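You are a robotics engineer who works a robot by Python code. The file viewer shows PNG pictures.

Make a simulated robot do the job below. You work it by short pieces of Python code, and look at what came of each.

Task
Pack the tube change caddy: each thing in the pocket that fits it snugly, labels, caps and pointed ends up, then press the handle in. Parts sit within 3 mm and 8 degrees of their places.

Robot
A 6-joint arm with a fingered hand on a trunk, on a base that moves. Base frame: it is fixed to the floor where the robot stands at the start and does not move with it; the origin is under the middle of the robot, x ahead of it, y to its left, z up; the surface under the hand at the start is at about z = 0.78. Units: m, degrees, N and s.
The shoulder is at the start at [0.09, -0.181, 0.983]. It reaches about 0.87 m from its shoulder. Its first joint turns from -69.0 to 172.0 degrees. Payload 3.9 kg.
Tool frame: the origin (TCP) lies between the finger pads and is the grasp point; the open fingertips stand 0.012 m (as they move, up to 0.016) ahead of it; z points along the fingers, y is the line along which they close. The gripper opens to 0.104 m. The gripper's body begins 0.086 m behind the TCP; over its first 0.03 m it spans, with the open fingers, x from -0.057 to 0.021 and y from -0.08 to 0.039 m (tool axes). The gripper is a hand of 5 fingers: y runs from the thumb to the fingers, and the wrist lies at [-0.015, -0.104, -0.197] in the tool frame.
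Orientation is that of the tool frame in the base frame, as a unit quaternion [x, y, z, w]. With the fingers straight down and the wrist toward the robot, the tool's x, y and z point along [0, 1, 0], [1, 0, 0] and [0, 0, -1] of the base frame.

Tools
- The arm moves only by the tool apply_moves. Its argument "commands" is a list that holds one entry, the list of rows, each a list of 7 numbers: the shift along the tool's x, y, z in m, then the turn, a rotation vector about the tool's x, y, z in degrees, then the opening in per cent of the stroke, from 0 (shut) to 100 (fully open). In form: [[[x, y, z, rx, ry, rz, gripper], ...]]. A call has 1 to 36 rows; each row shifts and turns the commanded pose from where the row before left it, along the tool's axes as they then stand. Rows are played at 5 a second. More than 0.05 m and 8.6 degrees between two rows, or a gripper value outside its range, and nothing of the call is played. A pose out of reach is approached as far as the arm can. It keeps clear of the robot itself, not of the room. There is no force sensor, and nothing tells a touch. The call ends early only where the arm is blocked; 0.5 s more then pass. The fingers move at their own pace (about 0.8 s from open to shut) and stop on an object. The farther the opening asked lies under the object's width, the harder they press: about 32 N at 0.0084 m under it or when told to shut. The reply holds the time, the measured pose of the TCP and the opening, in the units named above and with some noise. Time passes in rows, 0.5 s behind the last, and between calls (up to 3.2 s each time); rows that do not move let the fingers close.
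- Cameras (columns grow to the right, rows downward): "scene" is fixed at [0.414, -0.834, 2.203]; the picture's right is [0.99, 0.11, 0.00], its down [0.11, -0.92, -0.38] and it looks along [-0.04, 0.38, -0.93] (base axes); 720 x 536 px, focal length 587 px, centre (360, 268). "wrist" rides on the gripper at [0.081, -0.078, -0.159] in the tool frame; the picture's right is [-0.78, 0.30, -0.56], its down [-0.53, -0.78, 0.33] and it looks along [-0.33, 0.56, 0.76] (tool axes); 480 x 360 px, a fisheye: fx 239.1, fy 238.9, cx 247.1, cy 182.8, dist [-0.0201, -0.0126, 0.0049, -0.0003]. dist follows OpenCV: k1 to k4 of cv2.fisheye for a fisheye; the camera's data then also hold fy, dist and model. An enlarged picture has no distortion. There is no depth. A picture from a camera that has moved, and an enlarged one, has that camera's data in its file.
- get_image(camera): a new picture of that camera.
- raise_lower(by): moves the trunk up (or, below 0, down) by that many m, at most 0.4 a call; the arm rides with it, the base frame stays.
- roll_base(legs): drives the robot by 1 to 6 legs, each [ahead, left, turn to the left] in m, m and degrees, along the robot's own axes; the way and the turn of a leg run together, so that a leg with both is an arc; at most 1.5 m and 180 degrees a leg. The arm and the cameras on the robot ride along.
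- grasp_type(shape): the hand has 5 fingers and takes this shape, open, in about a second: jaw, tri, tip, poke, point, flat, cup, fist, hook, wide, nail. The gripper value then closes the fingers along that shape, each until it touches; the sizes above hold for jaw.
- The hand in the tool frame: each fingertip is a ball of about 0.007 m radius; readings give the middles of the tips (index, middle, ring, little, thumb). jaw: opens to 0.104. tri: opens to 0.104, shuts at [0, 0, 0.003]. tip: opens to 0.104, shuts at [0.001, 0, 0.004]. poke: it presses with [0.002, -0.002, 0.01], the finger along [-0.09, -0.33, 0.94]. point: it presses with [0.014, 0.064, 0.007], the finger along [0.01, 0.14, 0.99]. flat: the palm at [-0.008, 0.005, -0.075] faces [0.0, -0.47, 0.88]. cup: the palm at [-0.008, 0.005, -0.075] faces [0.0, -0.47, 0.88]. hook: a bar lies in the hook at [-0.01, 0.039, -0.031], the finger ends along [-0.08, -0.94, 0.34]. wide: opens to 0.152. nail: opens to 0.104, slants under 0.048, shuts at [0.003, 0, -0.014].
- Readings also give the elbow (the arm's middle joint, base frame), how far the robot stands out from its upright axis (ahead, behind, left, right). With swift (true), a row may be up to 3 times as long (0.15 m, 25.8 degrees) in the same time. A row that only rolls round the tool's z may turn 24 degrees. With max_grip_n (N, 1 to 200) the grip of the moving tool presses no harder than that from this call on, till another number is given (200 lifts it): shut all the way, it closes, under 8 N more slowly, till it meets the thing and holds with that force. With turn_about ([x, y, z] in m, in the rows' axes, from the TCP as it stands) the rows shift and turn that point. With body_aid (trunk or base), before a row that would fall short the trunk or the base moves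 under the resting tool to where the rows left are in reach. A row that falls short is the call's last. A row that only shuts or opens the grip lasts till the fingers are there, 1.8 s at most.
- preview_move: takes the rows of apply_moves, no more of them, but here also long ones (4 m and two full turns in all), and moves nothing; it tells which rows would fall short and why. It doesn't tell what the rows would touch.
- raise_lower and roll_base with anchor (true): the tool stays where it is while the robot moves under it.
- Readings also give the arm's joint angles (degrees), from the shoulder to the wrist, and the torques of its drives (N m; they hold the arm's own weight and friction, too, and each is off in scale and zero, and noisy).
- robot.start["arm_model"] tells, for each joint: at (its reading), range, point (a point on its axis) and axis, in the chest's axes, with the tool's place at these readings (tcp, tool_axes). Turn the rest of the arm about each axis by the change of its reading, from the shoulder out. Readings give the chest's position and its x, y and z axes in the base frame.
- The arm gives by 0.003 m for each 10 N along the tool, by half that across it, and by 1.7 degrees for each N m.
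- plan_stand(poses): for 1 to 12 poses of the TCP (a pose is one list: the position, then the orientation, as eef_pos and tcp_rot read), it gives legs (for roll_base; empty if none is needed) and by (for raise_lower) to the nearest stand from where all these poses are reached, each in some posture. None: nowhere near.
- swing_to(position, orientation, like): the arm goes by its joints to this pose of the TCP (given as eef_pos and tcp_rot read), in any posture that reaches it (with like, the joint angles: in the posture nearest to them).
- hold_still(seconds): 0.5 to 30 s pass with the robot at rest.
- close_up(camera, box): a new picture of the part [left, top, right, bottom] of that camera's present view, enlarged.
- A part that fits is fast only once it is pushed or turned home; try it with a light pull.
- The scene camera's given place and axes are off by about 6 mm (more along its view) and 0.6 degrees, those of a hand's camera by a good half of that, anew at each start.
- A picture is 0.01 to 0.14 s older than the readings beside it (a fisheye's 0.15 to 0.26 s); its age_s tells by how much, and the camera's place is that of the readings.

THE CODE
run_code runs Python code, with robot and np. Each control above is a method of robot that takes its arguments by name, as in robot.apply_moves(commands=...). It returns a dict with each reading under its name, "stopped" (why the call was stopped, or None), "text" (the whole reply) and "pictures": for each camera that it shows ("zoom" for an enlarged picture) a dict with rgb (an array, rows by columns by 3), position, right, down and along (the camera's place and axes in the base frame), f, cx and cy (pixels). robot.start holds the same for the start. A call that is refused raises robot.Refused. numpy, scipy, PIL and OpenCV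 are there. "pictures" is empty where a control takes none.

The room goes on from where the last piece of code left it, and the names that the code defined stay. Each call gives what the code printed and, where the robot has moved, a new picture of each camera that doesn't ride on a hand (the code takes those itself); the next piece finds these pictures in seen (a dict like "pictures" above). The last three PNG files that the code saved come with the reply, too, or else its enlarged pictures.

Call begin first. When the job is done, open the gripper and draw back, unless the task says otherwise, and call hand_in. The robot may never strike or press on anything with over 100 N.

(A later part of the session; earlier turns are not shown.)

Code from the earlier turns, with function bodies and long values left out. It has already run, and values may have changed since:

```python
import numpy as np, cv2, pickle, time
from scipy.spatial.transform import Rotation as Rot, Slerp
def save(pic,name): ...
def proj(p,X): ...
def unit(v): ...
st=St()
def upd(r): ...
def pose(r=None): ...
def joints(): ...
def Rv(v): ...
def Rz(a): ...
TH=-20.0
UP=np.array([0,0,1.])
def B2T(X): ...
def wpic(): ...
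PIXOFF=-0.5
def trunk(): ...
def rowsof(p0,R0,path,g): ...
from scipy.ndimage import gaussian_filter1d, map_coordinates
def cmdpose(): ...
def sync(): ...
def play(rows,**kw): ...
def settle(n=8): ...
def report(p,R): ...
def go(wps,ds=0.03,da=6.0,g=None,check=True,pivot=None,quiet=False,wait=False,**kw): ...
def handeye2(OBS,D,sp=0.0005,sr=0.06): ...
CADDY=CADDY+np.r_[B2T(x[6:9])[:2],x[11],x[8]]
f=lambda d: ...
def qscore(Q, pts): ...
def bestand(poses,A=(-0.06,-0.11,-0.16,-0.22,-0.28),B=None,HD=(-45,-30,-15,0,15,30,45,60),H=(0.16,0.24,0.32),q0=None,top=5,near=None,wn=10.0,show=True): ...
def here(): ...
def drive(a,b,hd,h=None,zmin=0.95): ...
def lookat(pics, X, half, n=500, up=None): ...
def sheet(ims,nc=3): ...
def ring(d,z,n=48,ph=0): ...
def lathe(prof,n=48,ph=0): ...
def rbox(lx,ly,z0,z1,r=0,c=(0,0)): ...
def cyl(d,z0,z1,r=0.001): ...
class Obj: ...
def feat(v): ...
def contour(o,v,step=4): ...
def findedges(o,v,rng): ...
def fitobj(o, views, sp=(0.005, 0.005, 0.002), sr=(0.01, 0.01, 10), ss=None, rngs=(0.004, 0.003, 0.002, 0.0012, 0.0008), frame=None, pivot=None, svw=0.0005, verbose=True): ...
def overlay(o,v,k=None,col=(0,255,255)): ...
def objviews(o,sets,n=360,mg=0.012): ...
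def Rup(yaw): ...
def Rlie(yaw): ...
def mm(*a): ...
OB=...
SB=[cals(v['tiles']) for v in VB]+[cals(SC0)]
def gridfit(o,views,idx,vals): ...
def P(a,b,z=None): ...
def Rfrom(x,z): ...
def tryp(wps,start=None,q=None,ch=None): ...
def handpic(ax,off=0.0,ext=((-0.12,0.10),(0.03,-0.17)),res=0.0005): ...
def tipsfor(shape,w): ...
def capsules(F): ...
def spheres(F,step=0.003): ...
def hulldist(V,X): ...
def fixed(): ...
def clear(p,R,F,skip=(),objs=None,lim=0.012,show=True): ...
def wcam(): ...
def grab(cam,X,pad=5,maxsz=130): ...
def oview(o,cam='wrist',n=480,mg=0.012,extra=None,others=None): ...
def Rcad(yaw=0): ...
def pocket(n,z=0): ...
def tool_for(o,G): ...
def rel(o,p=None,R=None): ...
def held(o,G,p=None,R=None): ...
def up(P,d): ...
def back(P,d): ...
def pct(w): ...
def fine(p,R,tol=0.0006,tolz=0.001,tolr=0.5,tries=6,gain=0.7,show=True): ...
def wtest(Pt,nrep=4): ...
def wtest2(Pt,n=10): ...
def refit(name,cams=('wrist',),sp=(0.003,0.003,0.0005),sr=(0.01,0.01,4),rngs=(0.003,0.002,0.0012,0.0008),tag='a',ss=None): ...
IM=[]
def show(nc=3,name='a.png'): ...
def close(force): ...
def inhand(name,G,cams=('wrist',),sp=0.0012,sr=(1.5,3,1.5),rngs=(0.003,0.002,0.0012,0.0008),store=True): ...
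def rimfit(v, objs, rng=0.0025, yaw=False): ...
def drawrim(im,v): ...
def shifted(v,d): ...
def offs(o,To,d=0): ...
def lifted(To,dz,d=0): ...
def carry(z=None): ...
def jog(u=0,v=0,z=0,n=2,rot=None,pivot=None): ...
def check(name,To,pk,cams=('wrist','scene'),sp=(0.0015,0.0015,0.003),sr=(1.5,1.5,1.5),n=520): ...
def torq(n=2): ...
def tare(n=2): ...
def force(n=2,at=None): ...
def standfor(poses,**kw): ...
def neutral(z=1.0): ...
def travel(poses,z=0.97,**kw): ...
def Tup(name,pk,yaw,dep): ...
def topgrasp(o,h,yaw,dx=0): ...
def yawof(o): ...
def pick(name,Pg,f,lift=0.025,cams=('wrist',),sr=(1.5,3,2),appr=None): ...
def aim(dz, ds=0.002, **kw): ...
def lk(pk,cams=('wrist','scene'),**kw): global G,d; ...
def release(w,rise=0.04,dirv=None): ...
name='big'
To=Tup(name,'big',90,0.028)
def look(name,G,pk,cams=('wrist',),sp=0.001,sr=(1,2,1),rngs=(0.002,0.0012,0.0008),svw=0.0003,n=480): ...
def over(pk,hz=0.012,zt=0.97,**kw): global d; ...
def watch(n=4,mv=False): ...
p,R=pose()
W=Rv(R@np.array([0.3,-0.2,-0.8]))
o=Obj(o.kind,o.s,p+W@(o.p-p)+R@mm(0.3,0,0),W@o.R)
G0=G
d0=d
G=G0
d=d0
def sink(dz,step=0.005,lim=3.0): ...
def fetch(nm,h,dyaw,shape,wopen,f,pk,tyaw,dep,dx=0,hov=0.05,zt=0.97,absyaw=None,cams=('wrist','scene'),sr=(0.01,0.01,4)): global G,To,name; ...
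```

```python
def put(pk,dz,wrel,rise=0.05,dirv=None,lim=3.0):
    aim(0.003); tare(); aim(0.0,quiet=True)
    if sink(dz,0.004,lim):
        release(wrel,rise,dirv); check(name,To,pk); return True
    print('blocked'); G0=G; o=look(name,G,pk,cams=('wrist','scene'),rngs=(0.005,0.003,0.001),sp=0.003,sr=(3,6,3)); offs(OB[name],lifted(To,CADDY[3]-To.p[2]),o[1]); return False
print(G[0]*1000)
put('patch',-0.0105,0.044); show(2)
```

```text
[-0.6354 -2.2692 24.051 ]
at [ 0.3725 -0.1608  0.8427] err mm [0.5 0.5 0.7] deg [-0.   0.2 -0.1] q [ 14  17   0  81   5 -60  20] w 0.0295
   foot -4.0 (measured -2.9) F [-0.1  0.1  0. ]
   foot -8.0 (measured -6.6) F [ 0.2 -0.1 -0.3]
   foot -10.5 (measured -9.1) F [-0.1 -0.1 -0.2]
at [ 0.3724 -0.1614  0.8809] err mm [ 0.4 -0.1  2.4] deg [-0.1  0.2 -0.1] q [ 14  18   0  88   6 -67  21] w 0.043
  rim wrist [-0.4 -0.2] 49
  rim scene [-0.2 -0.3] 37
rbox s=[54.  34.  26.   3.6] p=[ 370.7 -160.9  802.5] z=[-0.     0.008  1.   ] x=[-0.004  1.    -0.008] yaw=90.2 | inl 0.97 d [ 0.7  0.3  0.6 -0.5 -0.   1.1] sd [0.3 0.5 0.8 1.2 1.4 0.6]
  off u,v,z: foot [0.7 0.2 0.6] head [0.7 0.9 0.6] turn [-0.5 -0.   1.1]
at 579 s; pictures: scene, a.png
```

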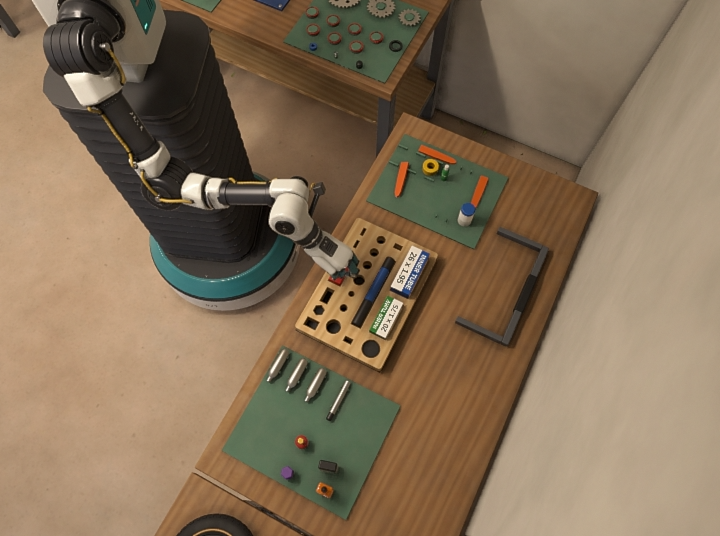

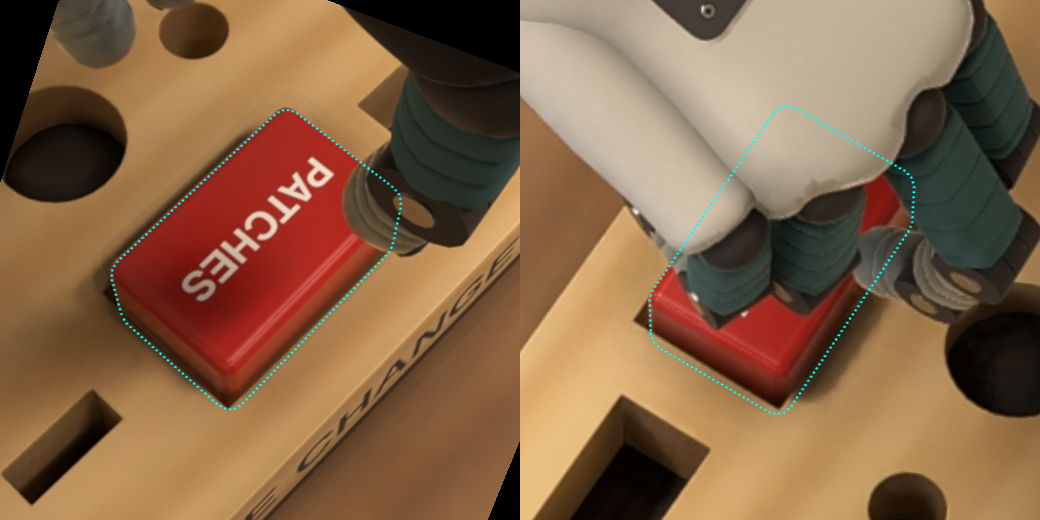

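```python
_fixed=fixed
POSTS={}
for n,ss,off,h in [('coA',(14.5,55.5),13.5,10),('coB',(14.5,55.5),13.5,10),('coC',(14.5,55.5),13.5,10),('gauge',(16.5,68.5),9.5,7)]:
    o=OB[n]
    for s in ss:
        for sd in (-1,1):
            c=o.p+o.R[:,2]*s/1000+o.R[:,0]*sd*off/1000; POSTS['post%s%d%d'%(n,s,sd)]=[rbox(0.004,0.006,0.786,0.786+h/1000)@Rz(TH-0.8).T+[c[0],c[1],0]]
def fixed(): return dict(_fixed(),**POSTS)
def leangrasp(o,s,al,dz=0.0):
    # pointed end toward the tool's -x; the hand leans toward that end by al; the tips' middles on the part's axis at s
    u=o.R[:,2]; w=unit(UP-u*(u@UP)); a=np.radians(al); z=-(w*np.cos(a)+u*np.sin(a)); x=-(u*np.cos(a)-w*np.sin(a))
    R=np.stack([x,np.cross(z,x),z],1); return o.p+u*s+w*dz-z*0.0032,R
def upright(name,pk,dep,G,yaw):
    # the part upright in its pocket, turned so that the tool's y has this heading
    y=G[1][:,1]; return Obj(OB[name].kind,OB[name].s,pocket(pk,-dep),Rcad(yaw-np.degrees(np.arctan2(y[1],y[0]))))
for n in ('coA','coB','coC'): OB[n].s[:]=mm(22,75.3,9.2,86.5)
name='coC'; o=OB[name]
for s,al in [(0.042,35),(0.042,40),(0.042,45)]:
    Pg=leangrasp(o,s,al); G=rel(o,*Pg); print(s,al)
    clear(*Pg,tipsfor('tip',0.032),skip=[name]); clear(*Pg,tipsfor('tip',0.024),lim=0.006)
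    for yaw in (0,30):
        To=upright(name,'co3',0.028,G,yaw); Pp=tool_for(To,G); clear(*Pp,tipsfor('tip',0.030),skip=[name])
Pg=leangrasp(o,0.042,40); G=rel(o,*Pg)
bestand([up(Pg,0.17),Pg],near=here(),top=3);
for yaw in (0,30,60):
    To=upright(name,'co3',0.028,G,yaw); Pp=tool_for(To,G); print(yaw); bestand([up(Pp,0.15),Pp],near=here(),top=3,HD=range(-60,91,10));
v=lookat(SB[4],OB['coB'].p+OB['coB'].R[:,2]*0.04,0.09,700); im=v['rgb'].copy()
for k,Pv in POSTS.items():
    for u in proj(v,Pv[0]): cv2.circle(im,(int(u[0]),int(u[1])),1,(0,255,255),-1)
save(im,'a.png')
```

```text
0.042 35
  clear: [(3.7, 'matB', 'ix3'), (5.0, 'coB', 'ix2'), (5.3, 'postcoC55-1', 'th3'), (5.9, 'postcoC551', 'ix3'), (6.8, 'postcoB55-1', 'ix3'), (7.4, 'table', 'ix3')]
  clear: [(0.5, 'coC', 'th3'), (3.3, 'postcoC55-1', 'th3'), (3.7, 'matB', 'ix3'), (4.1, 'postcoC551', 'ix3')]
  clear: [(5.7, 'pump', 'ix2'), (6.6, 'caddy', 'ix3')]
  clear: [(6.6, 'caddy', 'ix3'), (11.9, 'pump', 'ix3')]
0.042 40
  clear: [(3.7, 'matB', 'ix3'), (4.7, 'coB', 'ix2'), (5.3, 'postcoC55-1', 'th3'), (5.9, 'postcoC551', 'ix3'), (6.3, 'postcoB55-1', 'ix3'), (7.4, 'table', 'ix3')]
  clear: [(0.5, 'coC', 'th3'), (3.1, 'postcoC55-1', 'th3'), (3.7, 'matB', 'ix3'), (4.0, 'postcoC551', 'ix3')]
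  clear: [(6.6, 'caddy', 'ix3'), (6.6, 'pump', 'ix2')]
  clear: [(6.6, 'caddy', 'ix3'), (11.9, 'pump', 'ix3')]
0.042 45
  clear: [(3.8, 'matB', 'ix3'), (4.3, 'coB', 'ix2'), (5.2, 'postcoC55-1', 'th3'), (5.7, 'postcoB55-1', 'ix3'), (5.9, 'postcoC551', 'ix3'), (7.5, 'table', 'ix3')]
  clear: [(0.2, 'coC', 'ring2'), (2.8, 'postcoC55-1', 'th3'), (3.8, 'matB', 'ix3'), (3.8, 'postcoC551', 'ix3')]
  clear: [(6.6, 'caddy', 'ix3'), (7.4, 'pump', 'ix2')]
  clear: [(6.6, 'caddy', 'ix3'), (11.9, 'pump', 'ix3')]
(-0.22, -0.15, 0.0, 0.24) 35.3 [ 27.  34.  95.  65. -75.  22.] [ 24.  25.  72.  65. -62.  -2.]
(-0.16, -0.15, 0.0, 0.32) 31.2 [ 10.  36.  99.  68. -64.  18.] [ 15.  24.  67.  71. -54. -13.]
(-0.16, -0.09, -15.0, 0.24) 28.0 [ 35.  21.  88.  62. -87.  10.] [ 33.  16.  63.  61. -72. -14.]
0
(-0.22, 0.09, 20.0, 0.24) 24.6 [ 34.   2.  81. -50. -83.  -5.] [ 28.   2.  61. -56. -68.  16.]
(-0.22, 0.03, 30.0, 0.24) 24.1 [ 31.   7.  84. -50. -91.  -1.] [ 24.   6.  66. -53. -76.  20.]
(-0.22, 0.09, 40.0, 0.32) 24.1 [ 10.  28.  89. -31. -91.  17.] [ 11.  20.  61. -42. -70.  35.]
30
(-0.28, 0.09, 20.0, 0.24) 27.5 [ 31.  10.  88. -23. -68. -29.] [ 24.   9.  68. -34. -44. -12.]
(-0.28, 0.09, 40.0, 0.32) 28.8 [ -1.  41.  94. -13. -65.   8.] [  4.  28.  64. -35. -41.  21.]
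(-0.28, 0.03, 40.0, 0.24) 26.8 [ 12.  36. 102. -14. -80.  -5.] [  7.  26.  82. -28. -58.   7.]
60
(-0.28, 0.09, 10.0, 0.24) 29.7 [ 32.   9.  93.  13. -64. -66.] [ 26.   7.  75.  14. -40. -72.]
(-0.28, 0.09, 20.0, 0.24) 26.1 [ 22.  27. 101.  18. -62. -51.] [ 16.  20.  83.  14. -39. -57.]
(-0.28, 0.03, 30.0, 0.24) 25.4 [ 13.  35. 107.  12. -62. -35.] [  8.  25.  88.   3. -38. -38.]
at 579 s; pictures: a.png
```

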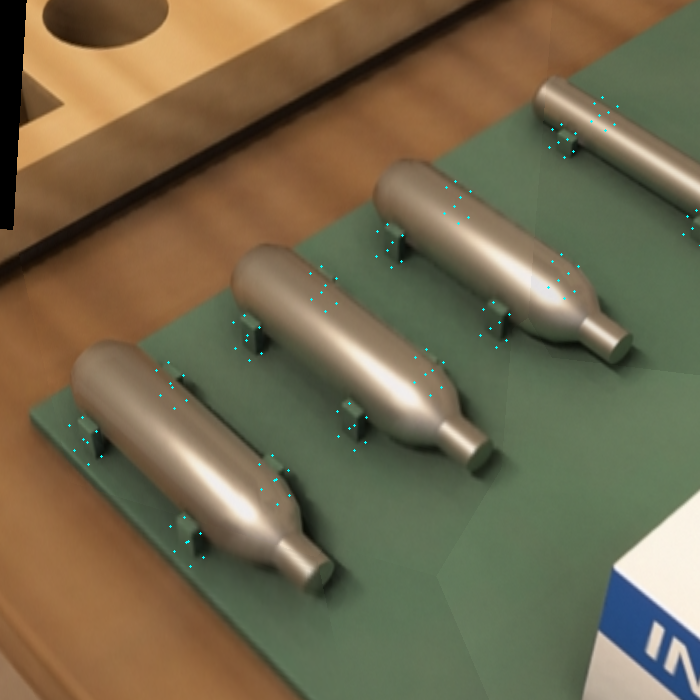

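```python
name='infl'; o=OB[name]; To=Tup(name,'infl',0,0.016)
for sh in ('tri','tip'):
  for yaw in range(-60,91,15):
    Pg=topgrasp(o,0.024,yaw); Pp=topgrasp(lifted(To,0.001),0.024,yaw)
    print(sh,yaw,clear(*Pg,tipsfor(sh,0.038),skip=[name,'matB','table'],show=False)[:2],'|',clear(*Pp,tipsfor(sh,0.035),skip=[name,'caddy'],show=False)[:2])
```

```text
tri -60 [] | [(10.4, 'pump', 'ix3')]
tri -45 [] | [(7.0, 'pump', 'ix3'), (9.5, 'patch', 'th3')]
tri -30 [] | [(4.8, 'patch', 'th3'), (5.1, 'pump', 'ix3')]
tri -15 [(7.7, 'multi', 'mid1')] | [(2.1, 'patch', 'th3'), (4.8, 'pump', 'ix3')]
tri 0 [(7.4, 'multi', 'mid1')] | [(1.2, 'patch', 'th3'), (4.7, 'pump', 'mid3')]
tri 15 [] | [(1.9, 'patch', 'th3'), (3.8, 'pump', 'mid3')]
tri 30 [] | [(4.4, 'patch', 'th3'), (4.5, 'pump', 'mid3')]
tri 45 [(10.7, 'multi', 'lit1')] | [(6.9, 'pump', 'mid3'), (8.4, 'patch', 'th3')]
tri 60 [] | [(10.7, 'pump', 'mid3')]
tri 75 [] | []
tri 90 [] | []
tip -60 [] | []
tip -45 [] | [(9.5, 'patch', 'th3')]
tip -30 [] | [(4.8, 'patch', 'th3'), (8.7, 'pump', 'ix3')]
tip -15 [] | [(2.1, 'patch', 'th3'), (6.6, 'pump', 'ix3')]
tip 0 [] | [(1.2, 'patch', 'th3'), (6.0, 'pump', 'ix3')]
tip 15 [] | [(1.9, 'patch', 'th3'), (7.0, 'pump', 'ix3')]
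tip 30 [] | [(4.4, 'patch', 'th3'), (9.6, 'pump', 'ix3')]
tip 45 [(10.7, 'multi', 'lit1')] | [(8.4, 'patch', 'th3')]
tip 60 [] | []
tip 75 [] | []
tip 90 [] | []
at 579 s; pictures: none, as the robot has not moved
```

```python
OB['infl'].R=Rup(0)
fetch('infl',0.024,0,'tip',0.039,8,'infl',30,0.016,absyaw=20,sr=(0.01,0.01,0.01),cams=('wrist',))
print(G[0]*1000); To=upright(name,'infl',0.016,G,45)
over('infl'); print(G[0]*1000); show(2)
```

```text
clear: []
  clear: [(0.6, 'caddy', 'ix3'), (9.4, 'patch', 'th3')]
(-0.15, -0.33, 20.0, 0.32) 33.3 [ 16.  37.  94.  37. -73.   2.] [ 17.  26.  70.  32. -52. -11.]
base [-0.15  -0.331 18.9  ] trunk 0.318 tcp [ 0.4673 -0.5198  0.9689]
at [ 0.4786 -0.5654  0.8646] err mm [-0.7 -1.   1.2] deg [0.1 0.1 0.2] q [ 16  29   0  80  32 -60  -7] w 0.0387
cyl2 s=[28.  30.9 13.  43.6] p=[ 479.3 -564.2  786.3] z=[0. 0. 1.] x=[1. 0. 0.] yaw=0.0 | inl 0.95 d [-0.1  0.3  0.2  0.   0.   0. ] sd [0.2 0.1 0.4 0.  0.  0. ]
at [ 0.4799 -0.5646  0.814 ] err mm [ 0.7 -0.4  0.4] deg [-0.  -0.   0.2] q [ 17  26   0  71  31 -53 -12] w 0.0392
  closed w 0.0263 tips [[0.0012, 0.0195, 0.0042], [-0.0095, -0.0027, -0.0589], [-0.0006, -0.0176, 0.0026]]
at [ 0.4795 -0.5643  0.8392] err mm [ 0.3 -0.2  0.6] deg [-0.  -0.   0.2] q [ 16  27   0  76  31 -57  -9] w 0.0263
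cyl2 s=[28.  30.9 13.  43.6] p=[ 478.9 -562.5  811.5] z=[0.013 0.004 1.   ] x=[ 1.    -0.001 -0.013] yaw=-0.1 | inl 0.98 d [ 1.3  0.9 -0.1  0.8  0.   0.1] sd [0.4 0.4 0.7 0.6 0.5 1.9]
[ 0.2855 -1.9336 27.6541]
(-0.2, -0.33, 40.0, 0.32) 28.1 [ 30.   7.  86.   9. -79.  -4.] [ 27.   5.  64.  10. -54.  -8.]
base [-0.205 -0.33  39.1  ] trunk 0.318 tcp [ 0.4694 -0.3303  0.9698]
at [ 0.4233 -0.1543  0.8538] err mm [ 0.1 -0.7 -0.8] deg [ 0.1 -0.1  0.1] q [ 27   5   0  70   9 -60  -8] w 0.0255
  rim wrist [-1.4  0.6] 107
  rim scene [ 0.3 -0.1] 122
cyl2 s=[28.  30.9 13.  43.6] p=[ 420.9 -151.1  825.8] z=[ 0.008 -0.012  1.   ] x=[ 0.913  0.409 -0.003] yaw=24.1 | inl 0.83 d [ 1.7  0.1  0.5  0.   0.7 -0.1] sd [0.5 0.5 0.7 0.8 0.7 2. ]
  off u,v,z: foot [ 0.1  0.3 10.9] head [ 0.6 -0.4 10.9] turn [0.7 0.5 0.2]
[ 0.8097 -3.5785 28.2262]
at 607 s; pictures: scene, a.png
```

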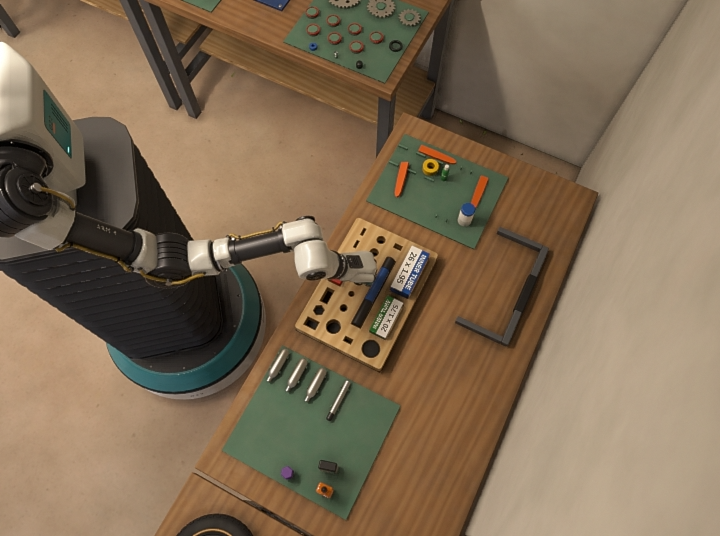

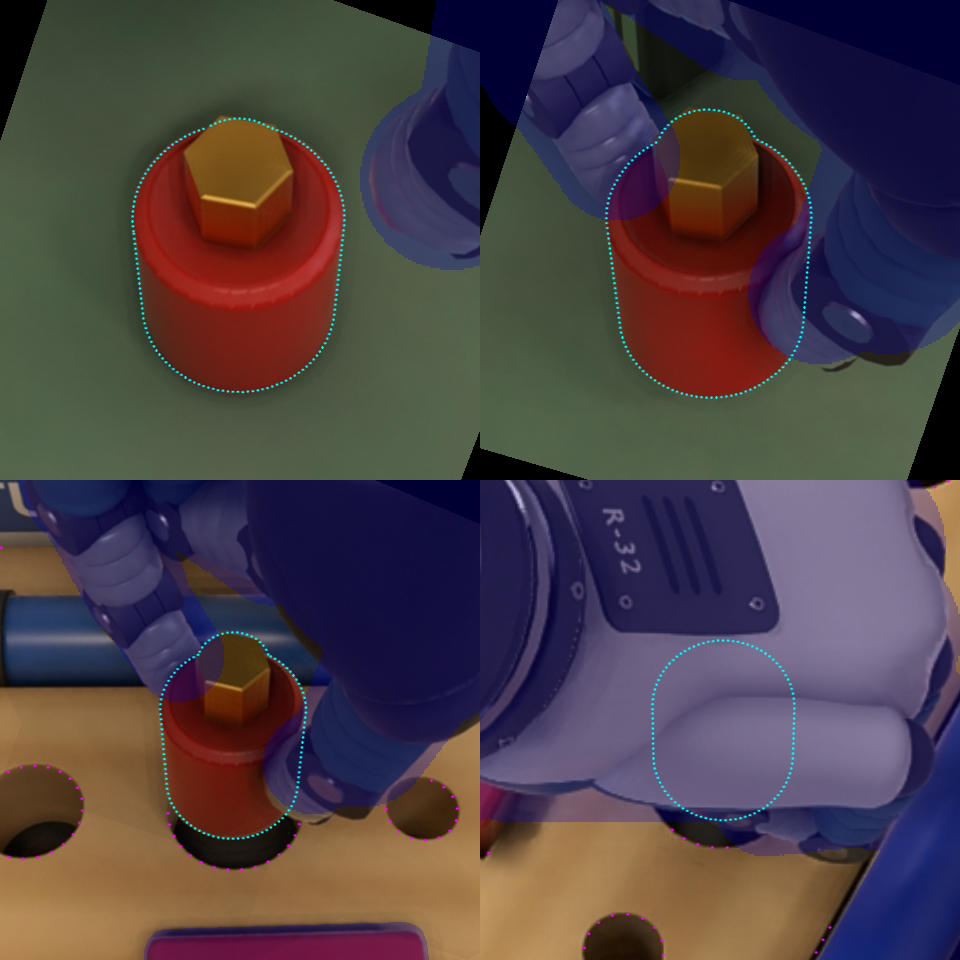

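```python
put('infl',-0.0145,0.038); show(2)
```

```text
at [ 0.4237 -0.1545  0.8454] err mm [ 0.7 -0.2 -0.8] deg [0.3 0.3 0.3] q [ 27   5   0  69   8 -58  -8] w 0.0261
   foot -4.0 (measured -1.4) F [0.1 1.1 3.2]
blocked
  rim wrist [-0.1 -0.6] 80
  rim scene [ 0.3 -0. ] 106
cyl2 s=[28.  30.9 13.  43.6] p=[ 419.9 -151.7  815. ] z=[ 0.053 -0.063  0.997] x=[ 0.914  0.405 -0.023] yaw=23.9 | inl 0.65 d [-1.1 -1.5 -1.1 -0.4  4.7 -0.1] sd [0.9 1.  1.8 1.1 1.  2.9]
  off u,v,z: foot [-2.2  0.7  0. ] head [ 1.1 -3.1 -0.2] turn [ 3.6  3.1 -0. ]
at 613 s; pictures: scene, a.png
```

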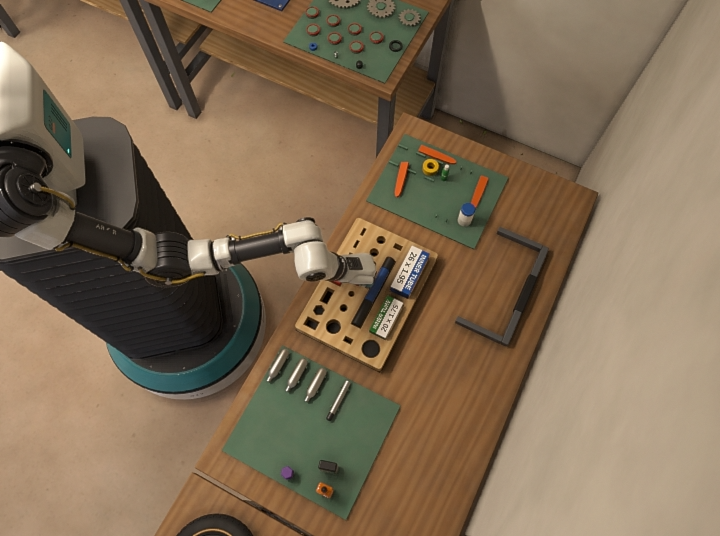

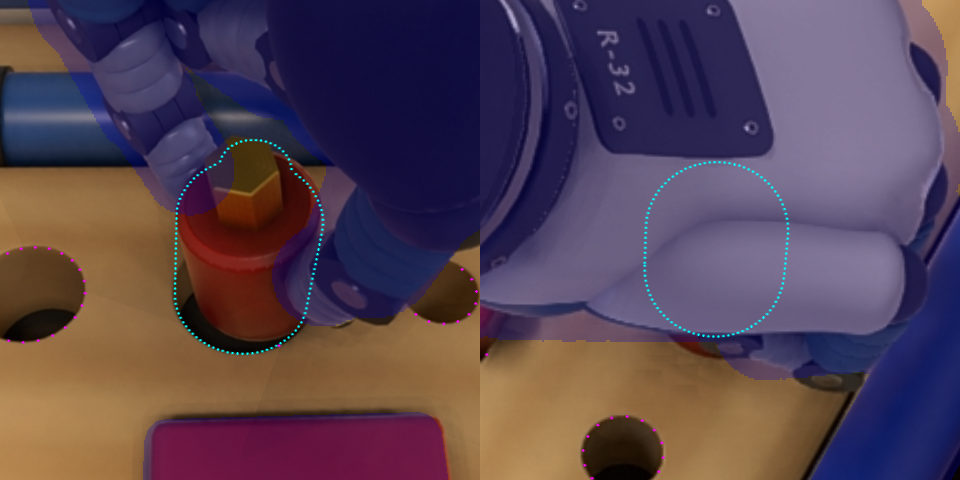

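```python
lib17=r'''
from scipy.ndimage import gaussian_filter
def posterior(o,v,band=0.002):
    F=feat(v); H,W=F.shape[:2]; m=np.zeros((H,W),np.uint8); pxm=v['f']/np.linalg.norm(o.ctr()[0]-v['position'])
    for V in o.parts(): cv2.fillConvexPoly(m,cv2.convexHull(proj(v,V).astype(np.int32)),1)
    di=cv2.distanceTransform(m,cv2.DIST_L2,3); do=cv2.distanceTransform(1-m,cv2.DIST_L2,3); ok=(v['valid']>0)&(v.get('mask',m*0)==0)
    ins=ok&(di>min(band*pxm,0.4*di.max())); out=ok&(do>band*pxm)&(do<(band+0.009)*pxm)
    if ins.sum()<60 or out.sum()<60: return None
    idx=(np.clip((F[...,0]-0.3)/2.1*48,0,47).astype(int),np.clip((F[...,2]-0.1)/2.0*48,0,47).astype(int),np.clip((F[...,3]/0.45-3.6)/3.2*16,0,15).astype(int))
    hs=[]
    for s in (ins,out):
        h=np.zeros((48,48,16)); np.add.at(h,tuple(i[s] for i in idx),1); h=gaussian_filter(h,(1.0,1.0,0.9)); hs.append(h/h.sum()+2e-6)
    return (hs[0]/(hs[0]+hs[1]))[idx].astype(np.float32)
def findedges(o,v,rng):
    c=contour(o,v); F=feat(v); pxm=v['f']/np.linalg.norm(o.ctr()[0]-v['position']); r=max(2.5,rng*pxm); pad=7
    ts=np.arange(-r-pad,r+pad+.01,0.5); P=c[:,None,3:5]+c[:,None,5:7]*ts[None,:,None]+PIXOFF; Pf=P.astype(np.float32)
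    rm=lambda im,k=cv2.INTER_LINEAR: cv2.remap(im,Pf[...,0],Pf[...,1],k,borderMode=cv2.BORDER_REPLICATE)
    pr=rm(F); val=rm(v['valid'],cv2.INTER_NEAREST).min(1)>0
    if 'mask' in v: val&=rm(v['mask'],cv2.INTER_NEAREST)[:,8:-8].max(1)==0
    g=np.linalg.norm(gaussian_filter1d(pr,2,axis=1,order=1,mode='nearest'),axis=2); gw=g*np.exp(-0.5*(ts/(r*1.2))**2); gw[:,:2*pad]=0; gw[:,-2*pad:]=0
    post=posterior(o,v,max(0.0012,rng*0.7))
    if post is not None:
        pp=rm(post); k=np.r_[np.ones(9),np.zeros(9),-np.ones(9)]/9
        from scipy.ndimage import correlate1d
        gw=gw*np.clip(correlate1d(pp,k,axis=1,mode='nearest')+0.08,0.0,0.7)/0.7
    pk=np.zeros_like(g,bool); pk[:,1:-1]=(g[:,1:-1]>=g[:,:-2])&(g[:,1:-1]>=g[:,2:]); gw*=pk
    j=np.clip(gw.argmax(1),1,len(ts)-2); ar=np.arange(len(j)); a,b,cc=g[ar,j-1],g[ar,j],g[ar,j+1]
    t=ts[j]+0.5*np.clip(0.5*(a-cc)/np.minimum(a-2*b+cc,-1e-9),-1,1)
    ok=val&(gw[ar,j]>0.003); w=np.clip(gw[ar,j]/0.025,0.1,1)
    return dict(i=c[ok,0].astype(int),j=c[ok,1].astype(int),t=c[ok,2],E=(c[:,3:5]+c[:,5:7]*t[:,None])[ok],N=c[ok,5:7],w=w[ok],pxm=pxm,n=int(val.sum()))
'''
open('lib17.py','w').write(lib17); exec(lib17)
look(name,G,'infl',rngs=(0.005,0.004,0.003,0.002,0.001),sp=0.0015,sr=(3,10,1)); offs(OB[name],lifted(To,0.016),d)
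go(up(st.cmd,0.014),ds=0.003)
G,d=look(name,G,'infl',rngs=(0.005,0.004,0.003,0.002,0.001),sp=0.0015,sr=(3,10,1)); offs(OB[name],lifted(To,0.016),d); show(2)
```

```text
rim wrist [-0.1 -0.6] 82
cyl2 s=[28.  30.9 13.  43.6] p=[ 420.2 -151.8  814.3] z=[ 0.058 -0.061  0.996] x=[ 0.914  0.404 -0.028] yaw=23.8 | inl 0.62 d [-1.5 -1.2 -0.4 -0.1  4.8 -0. ] sd [0.6 0.6 1.1 0.9 0.8 1. ]
  off u,v,z: foot [-0.6 -0.4 -0.6] head [ 3.  -4.1 -0.8] turn [ 3.5  3.4 -0.1]
at [ 0.4227 -0.1565  0.8529] err mm [-0.3 -2.1 -0.3] deg [-0.1  0.1 -0.2] q [ 27   4   0  71   8 -60  -7] w 0.0263
  rim wrist [-0.2  0.7] 104
cyl2 s=[28.  30.9 13.  43.6] p=[ 422.4 -156.6  825.5] z=[-0.036  0.069  0.997] x=[0.916 0.401 0.005] yaw=23.6 | inl 0.89 d [-1.3 -0.4 -1.   1.1 -4.3  0. ] sd [0.5 0.6 1.  0.9 0.7 1. ]
  off u,v,z: foot [ 0.5 -5.4 10.6] head [-1.7 -1.2 10.4] turn [-3.9 -2.1 -0.3]
at 615 s; pictures: scene, a.png
```

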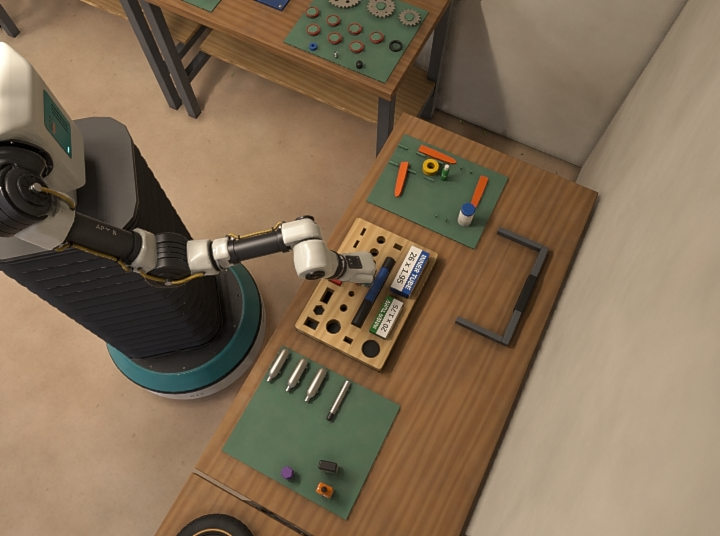

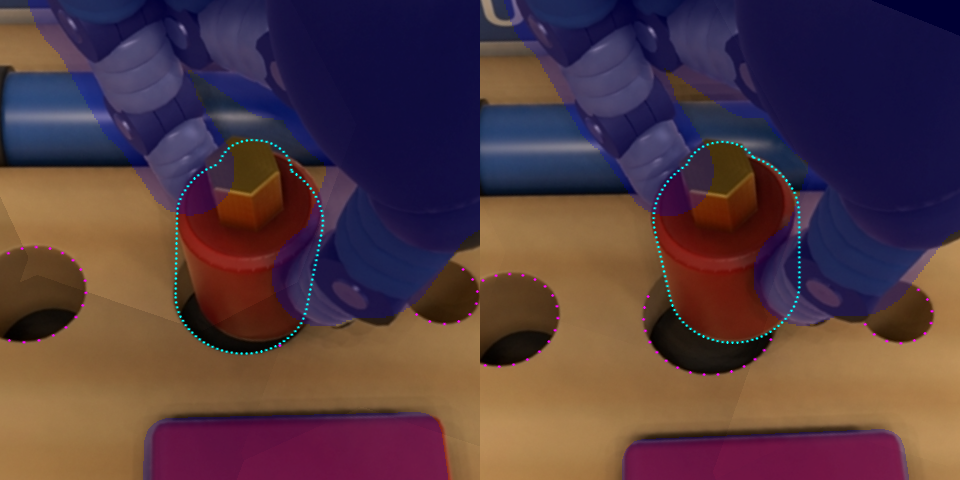

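```python
aim(0.016); lk('infl',cams=('wrist',)); IM.clear()
for by in (-0.005,0.005,-0.005,0.005,-0.005,0.005):
    a=pose()[0]; oa=OB[name].p.copy(); r=upd(robot.raise_lower(by=by)); settle()
    g,dd=look(name,G,'infl')
    print(by,r['stopped'],'tcp',(B2T(pose()[0]-a)*1000).round(1),'obj',(B2T(OB[name].p-oa)*1000).round(1),round(trunk(),3),joints())
IM.clear(); save(wpic(),'w.png')
print(st.cmd[0]-cmdpose()[0])
```

```text
at [ 0.4233 -0.1546  0.856 ] err mm [-0.1 -1.7 -2.3] deg [ 0.1  0.1 -0.3] q [ 26   6   0  72  14 -60  -7] w 0.0263
  rim wrist [-0.9 -1.2] 117
cyl2 s=[28.  30.9 13.  43.6] p=[ 421.6 -155.1  828.8] z=[0.011 0.013 1.   ] x=[ 0.916  0.4   -0.016] yaw=23.6 | inl 0.84 d [-1.3 -1.3 -0.3  0.9 -0.3  0. ] sd [0.4 0.4 0.7 0.7 0.6 1. ]
  off u,v,z: foot [ 0.3 -2.  13.9] head [ 1.  -1.2 13.9] turn [-0.8  0.6 -0.3]
  rim wrist [-1.6  0.1] 124
cyl2 s=[28.  30.9 13.  43.6] p=[ 421.2 -152.1  824.9] z=[0.008 0.008 1.   ] x=[ 0.917  0.4   -0.011] yaw=23.6 | inl 0.90 d [ 1.   1.4 -0.1 -0.3  0.1  0. ] sd [0.4 0.4 0.8 0.7 0.6 1. ]
-0.005 None tcp [-0.8  1.2 -4.1] obj [-0.3  3.  -3.9] 0.313 [ 26.7   6.3   0.   71.6  13.7 -59.9  -7.2]
  rim wrist [ 0. -1.] 105
cyl2 s=[28.  30.9 13.  43.6] p=[ 422.8 -153.5  830.7] z=[-0.001  0.019  1.   ] x=[ 0.916  0.4   -0.007] yaw=23.6 | inl 0.95 d [-0.5  0.7 -0.6 -0.1 -0.7 -0. ] sd [0.4 0.4 0.7 0.7 0.6 1. ]
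0.005 None tcp [0.8 0.5 5.4] obj [ 1.6 -1.4  5.8] 0.318 [ 26.7   6.2   0.   71.7  13.7 -60.1  -7.2]
  rim wrist [-0.1  0.5] 104
cyl2 s=[28.  30.9 13.  43.6] p=[ 422.2 -152.2  826. ] z=[0.008 0.007 1.   ] x=[ 0.917  0.399 -0.011] yaw=23.5 | inl 0.93 d [ 0.7  1.4 -0.4 -0.4  0.1  0. ] sd [0.4 0.4 0.8 0.7 0.6 1. ]
-0.005 None tcp [ 0.  -0.3 -4.5] obj [-0.6  1.3 -4.6] 0.313 [ 26.6   6.3   0.   71.9  13.7 -60.2  -7.2]
  rim wrist [-0.6  0.1] 115
cyl2 s=[28.  30.9 13.  43.6] p=[ 421.3 -152.2  831.5] z=[-0.003  0.015  1.   ] x=[ 0.917  0.4   -0.003] yaw=23.6 | inl 0.89 d [ 0.4  1.2  0.  -0.6 -0.6 -0. ] sd [0.4 0.4 0.7 0.7 0.6 1. ]
0.005 None tcp [-1.2  0.5  5.8] obj [-0.9  0.   5.4] 0.318 [ 26.7   6.3   0.   72.3  13.6 -60.6  -7.1]
  rim wrist [-1.4  0.1] 117
cyl2 s=[28.  30.9 13.  43.6] p=[ 421.9 -152.5  824.7] z=[0.014 0.01  1.   ] x=[ 0.916  0.4   -0.016] yaw=23.6 | inl 0.88 d [ 0.8  0.3  0.3 -0.1  0.2  0. ] sd [0.4 0.4 0.8 0.7 0.6 1. ]
-0.005 None tcp [ 2.  -0.1 -6.5] obj [ 0.6 -0.3 -6.8] 0.313 [ 26.7   6.3   0.   71.4  13.7 -59.7  -7.3]
  rim wrist [-1.7 -0.4] 137
cyl2 s=[28.  30.9 13.  43.6] p=[ 421.6 -152.6  829.1] z=[0.009 0.014 1.   ] x=[ 0.916  0.4   -0.014] yaw=23.6 | inl 0.90 d [-0.   0.4 -0.2 -0.1 -0.1  0. ] sd [0.4 0.4 0.8 0.6 0.6 1. ]
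0.005 None tcp [-1.1  0.6  4. ] obj [-0.2 -0.1  4.4] 0.318 [ 26.7   6.3   0.   72.2  13.6 -60.5  -7.1]
[-0.0002  0.0004  0.0005]
at 629 s; pictures: scene, w.png
```

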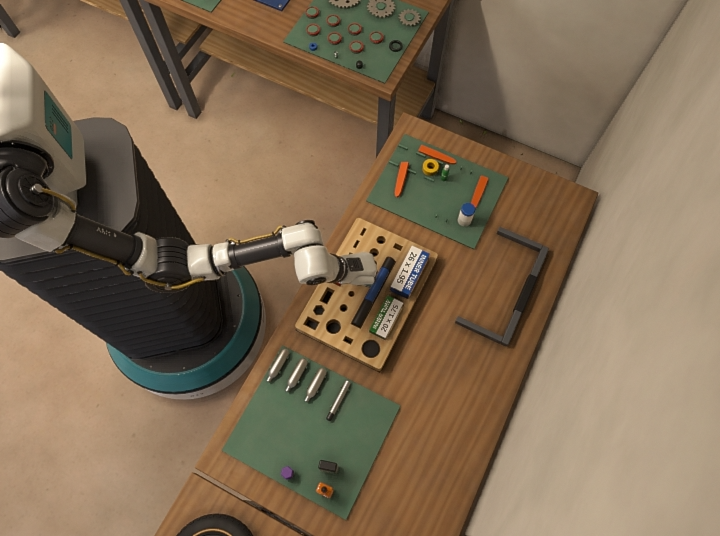

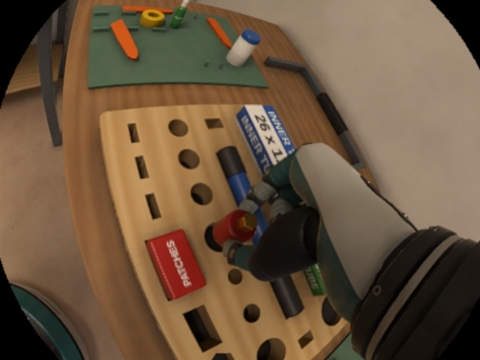

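```python
lib18=r'''
def meanG(Gs):
    # mean of the part's pose in the tool frame
    Ro=Rot.from_matrix([g[1].T for g in Gs]).mean().as_matrix(); po=np.mean([-g[1].T@g[0] for g in Gs],0); return -Ro.T@po,Ro.T
def average(pk,n=3,hz=0.010,cams=('wrist',),sp=0.001,sr=(1.5,2,1),rngs=(0.003,0.002,0.0012,0.0008)):
    # GE: the part, as seen against the rims, in the frame of the commanded pose
    global G,d,GE
    Gs=[];Ge=[]; dep=CADDY[3]-To.p[2]
    for i in range(n):
        go(tool_for(lifted(To,dep+hz+0.0015*(i%2)),meanG(Ge) if Ge else (GE if GE is not None else G)),ds=0.004,da=2,check=False,quiet=True); settle()
        k=len(IM); g,d=look(name,G,pk,cams=cams,sp=sp,sr=sr,rngs=rngs)
        if i<n-1: del IM[k:]
        o=OB[name]; offs(o,lifted(To,dep),d); Gs.append(g); G=meanG(Gs); Ge.append(rel(lifted(o,0,-d),*st.cmd))
    GE=meanG(Ge); print('  spread mm',(np.std([-g[1].T@g[0] for g in Ge],0)*1000).round(1),'G',(G[0]*1000).round(1),'GE',(GE[0]*1000).round(1))
def cmdfor(dz,du=0,dv=0): return tool_for(lifted(To,CADDY[3]-To.p[2]+dz,Rcad()@mm(du,dv,0)),GE)
def footz(): return (held(OB[name],GE,*st.cmd).p[2]-CADDY[3])
def enter(z0=0.002,z1=-0.003,rate=0.0003,du=0,dv=0,wig=0.0):
    go(cmdfor(z0+0.002,du,dv),ds=0.003,check=False,quiet=True); settle(); tare()
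    zs=np.arange(z0,z1-1e-6,-rate); path=[cmdfor(z,du+wig*np.cos(i*1.05),dv+wig*np.sin(i*1.05)) for i,z in enumerate(zs)]+[cmdfor(z1,du,dv)]
    play(rowsof(*st.cmd,path,st.grip)); settle(); F=force(1); print('   entered to %.1f (measured %.1f) F'%(z1*1000,(held(OB[name],GE).p[2]-CADDY[3])*1000),F); return F
def sink(dz,step=0.004,lim=2.5):
    while footz()-dz>0.0003:
        go(up(st.cmd,max(dz-footz(),-step)),ds=0.001,check=False,wait=True,quiet=True); F=force(1)
        print('   foot %.1f (measured %.1f) F'%(footz()*1000,(held(OB[name],GE).p[2]-CADDY[3])*1000),F)
        if F[2]>lim: return False
    return True
def peek(cams=('wrist','scene')):
    o=held(OB[name],G); 
    for c in cams:
        v=oview(o,c,mg=0.018,others=[]); v.pop('mask'); IM.append(overlay(o,v))
def over(pk,hz=0.014,zt=0.97,**kw):
    global GE
    GE=None; Pp=tool_for(To,G); hi=(np.r_[Pp[0][:2],zt],Pp[1]); travel([hi,Pp],z=zt,**kw)
    go([hi,tool_for(lifted(To,CADDY[3]-To.p[2]+hz+0.005),G)],ds=0.025)
def put(pk,dz,wrel,rise=0.05,dirv=None,lim=2.5,**kw):
    F=enter(**kw)
    if F[2]<lim and sink(dz,lim=lim):
        release(wrel,rise,dirv); check(name,To,pk); return True
    print('blocked'); peek(); return False
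'''
open('lib18.py','w').write(lib18); exec(lib18)
sync(); GE=None
average('infl',4); put('infl',-0.0135,0.038); show(3)
```

```text
rim wrist [ 0.2 -0.5] 106
cyl2 s=[28.  30.9 13.  43.6] p=[ 422.3 -152.2  825.1] z=[0.01  0.003 1.   ] x=[ 0.915  0.403 -0.01 ] yaw=23.7 | inl 0.79 d [ 0.   1.5 -0.8  0.2  0.2  0. ] sd [0.4 0.4 0.8 0.8 0.6 1. ]
  off u,v,z: foot [-0.1  0.2 10.2] head [ 0.5  0.4 10.2] turn [-0.2  0.6 -0.1]
  rim wrist [-1.3  1.5] 119
cyl2 s=[28.  30.9 13.  43.6] p=[ 421.8 -149.4  826.6] z=[ 0.002 -0.004  1.   ] x=[0.912 0.411 0.   ] yaw=24.3 | inl 0.86 d [ 2.   0.3  0.5  0.2  0.2 -0. ] sd [0.4 0.4 0.7 0.8 0.6 1. ]
  off u,v,z: foot [ 0.9  1.  11.6] head [ 1.   0.7 11.6] turn [0.3 0.1 0.4]
  rim wrist [-0.5  0.8] 101
cyl2 s=[28.  30.9 13.  43.6] p=[ 421.9 -151.5  825.7] z=[-0.006  0.011  1.   ] x=[0.916 0.402 0.002] yaw=23.7 | inl 0.87 d [ 0.4 -0.8  0.6  0.2 -0.5 -0. ] sd [0.4 0.4 0.7 0.8 0.6 1. ]
  off u,v,z: foot [ 0.2 -0.4 10.8] head [-0.2  0.2 10.8] turn [-0.6 -0.4 -0.2]
  rim wrist [-0.9  0.8] 92
cyl2 s=[28.  30.9 13.  43.6] p=[ 421.8 -150.9  826. ] z=[-0.002 -0.001  1.   ] x=[0.916 0.402 0.002] yaw=23.7 | inl 0.86 d [ 0.1 -0.5  0.3  0.1 -0.1 -0. ] sd [0.4 0.4 0.8 0.8 0.6 1. ]
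  off u,v,z: foot [ 0.5  0.3 11.1] head [ 0.4  0.2 11.1] turn [ 0.1 -0.1 -0.2]
  spread mm [0.2 0.5 0.4] G [ 0.7 -2.  26.7] GE [ 0.5 -0.8 26.8]
   entered to -3.0 (measured -2.6) F [-0.2 -0.1 -0.4]
   foot -7.0 (measured -7.1) F [-0.7 -1.  -0.2]
   foot -11.0 (measured -10.4) F [-0.5 -0.9  0.4]
   foot -13.5 (measured -12.2) F [ 0.1 -1.3  2.9]
blocked
at 649 s; pictures: scene, a.png
```

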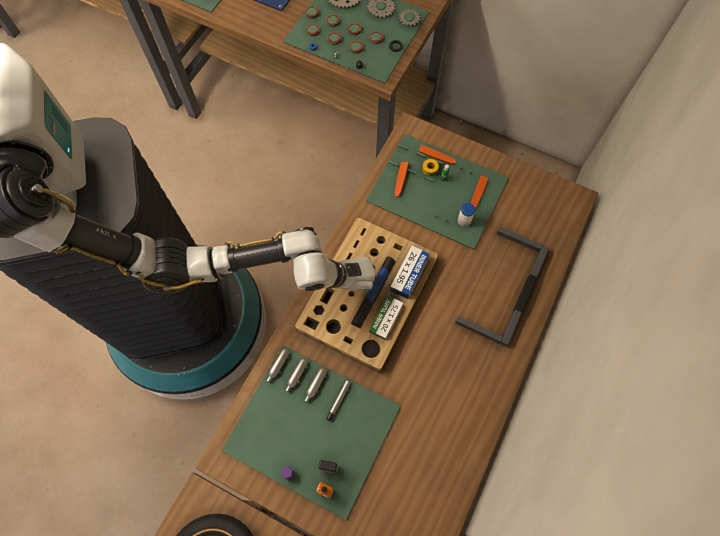

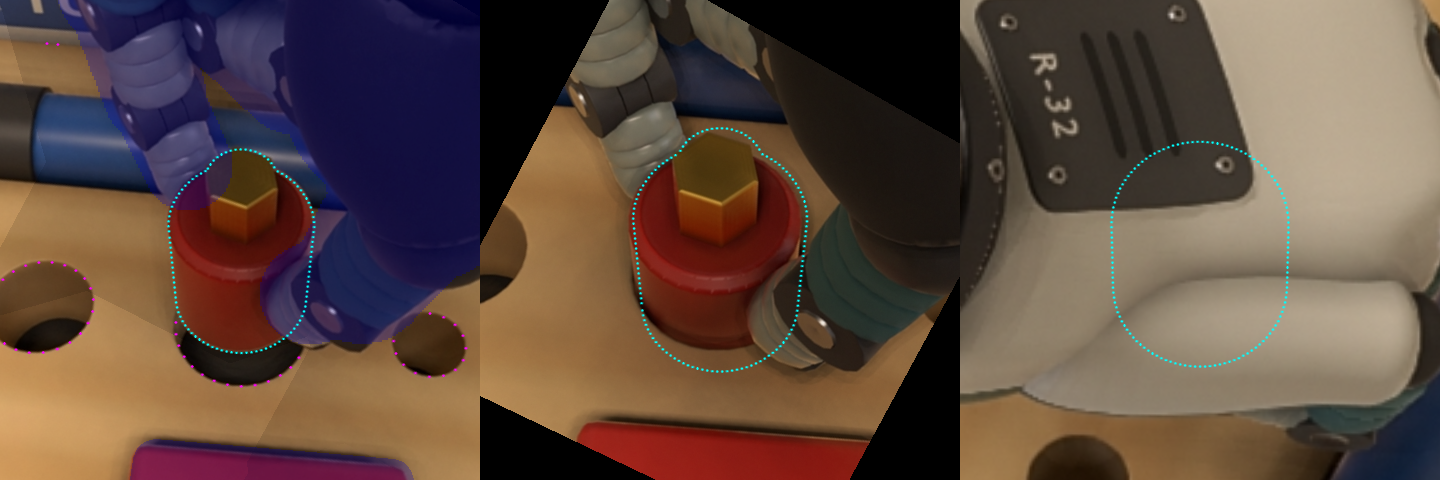

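```python
release(0.038,0.05); check(name,To,'infl'); show(2)
```

```text
at [ 0.4227 -0.1538  0.8775] err mm [-0.3 -1.3 -0.8] deg [ 0.2  0.1 -0.1] q [ 26   7   0  77  14 -63  -6] w 0.0397
  rim wrist [-0.5 -0.9] 36
  rim scene [-0.3 -0.2] 22
cyl2 s=[28.  30.9 13.  43.6] p=[ 422.9 -150.7  800.1] z=[-0.004 -0.     1.   ] x=[0.914 0.405 0.004] yaw=23.9 | inl 0.70 d [ 0.6  1.2  1.2  0.  -0.2  0. ] sd [1.  0.3 1.7 1.2 0.9 1.5]
  off u,v,z: foot [0.7 1.2 1.2] head [0.5 1.2 1.2] turn [ 0.  -0.2  0. ]
at 653 s; pictures: scene, a.png
```

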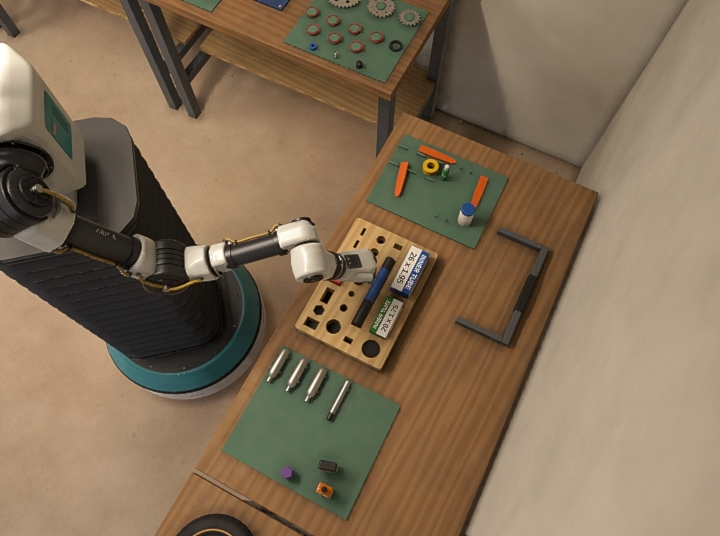

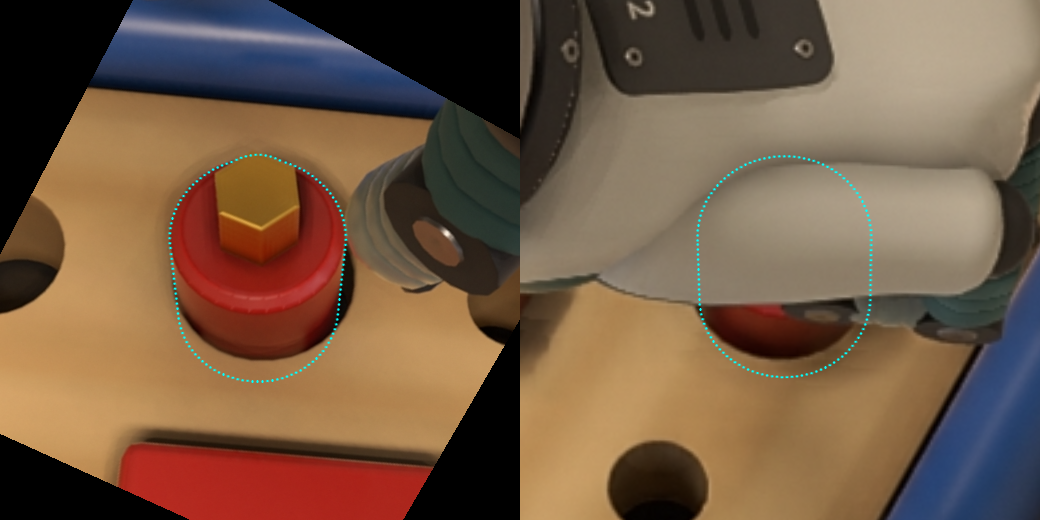

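```python
def leanfetch(nm,s,al,wopen,f,hov=0.04,zt=0.97,dz=0.0,sp=(0.003,0.003,0.0005),H=(0.32,),dopick=True):
    global name,G,Pg
    name=nm; o=OB[name]; Pg=leangrasp(o,s,al,dz); G=rel(o,*Pg)
    for h in (0.0,0.01,0.02): c=clear(*up(Pg,h),tipsfor('tip',wopen),skip=[name],lim=0.006); assert not c or c[0][0]>-0.6
    hi=(np.r_[Pg[0][:2],zt],Pg[1]); travel([hi,Pg],z=zt,H=H)
    if st.last['shape']!='tip': upd(robot.grasp_type(shape='tip'))
    go([hi,up(Pg,hov)],g=pct(wopen),wait=True)
    o=refit(name,cams=('wrist','scene'),sp=sp,sr=(0.01,0.01,2)); Pg=tool_for(o,G)
    assert o.inl>0.5 and np.abs(o.dx[:2]).max()<0.004
    if dopick: G=pick(name,Pg,f,lift=0.03,cams=('wrist','scene'),sr=(1.5,6,1.5))
leanfetch('coC',0.042,40,0.033,10); show(2)
```

```text
clear: [(3.7, 'matB', 'ix3'), (4.3, 'coB', 'ix2'), (5.6, 'postcoC55-1', 'th3'), (6.0, 'postcoB55-1', 'ix3')]
  clear: []
  clear: []
(-0.25, -0.33, 20.0, 0.32) 27.5 [  6.  32. 105.  45. -57.  41.] [  9.  21.  75.  53. -40.  13.]
base [-0.249 -0.331 19.7  ] trunk 0.316 tcp [ 0.3988 -0.3685  0.97  ]
at [ 0.3395 -0.4334  0.8408] err mm [-0.7 -0.   1. ] deg [-0.1  0.   0. ] q [  5  23   0  87  47 -44  24] w 0.0339
co2 s=[22.  75.3  9.2 86.5] p=[ 340.3 -388.7  797.3] z=[-0.016 -1.     0.   ] x=[ 1.    -0.016  0.   ] yaw=-0.9 | inl 0.86 d [-0.6  0.6 -0.1  0.   0.  -0.2] sd [0.4 0.4 0.5 0.  0.  0.3]
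at [ 0.3399 -0.4318  0.8004] err mm [0.3 1.  0.7] deg [-0.   0.1  0. ] q [  7  21   0  78  51 -40  16] w 0.0339
  closed w 0.0169 tips [[-0.0002, 0.0153, 0.004], [-0.0081, -0.0025, -0.058], [-0.0003, -0.0161, 0.0033]]
at [ 0.3405 -0.4322  0.8314] err mm [0.9 0.6 1.7] deg [-0.1  0.   0. ] q [  6  23   0  85  48 -44  22] w 0.0169
co2 s=[22.  75.3  9.2 86.5] p=[ 338.9 -388.7  828.1] z=[-0.007 -1.     0.005] x=[ 1.    -0.007 -0.003] yaw=-0.4 | inl 0.88 d [ 0.5 -1.4  0.2  0.5 -0.4 -0.1] sd [0.4 0.4 0.7 1.1 0.7 1. ]
at 672 s; pictures: scene, a.png
```

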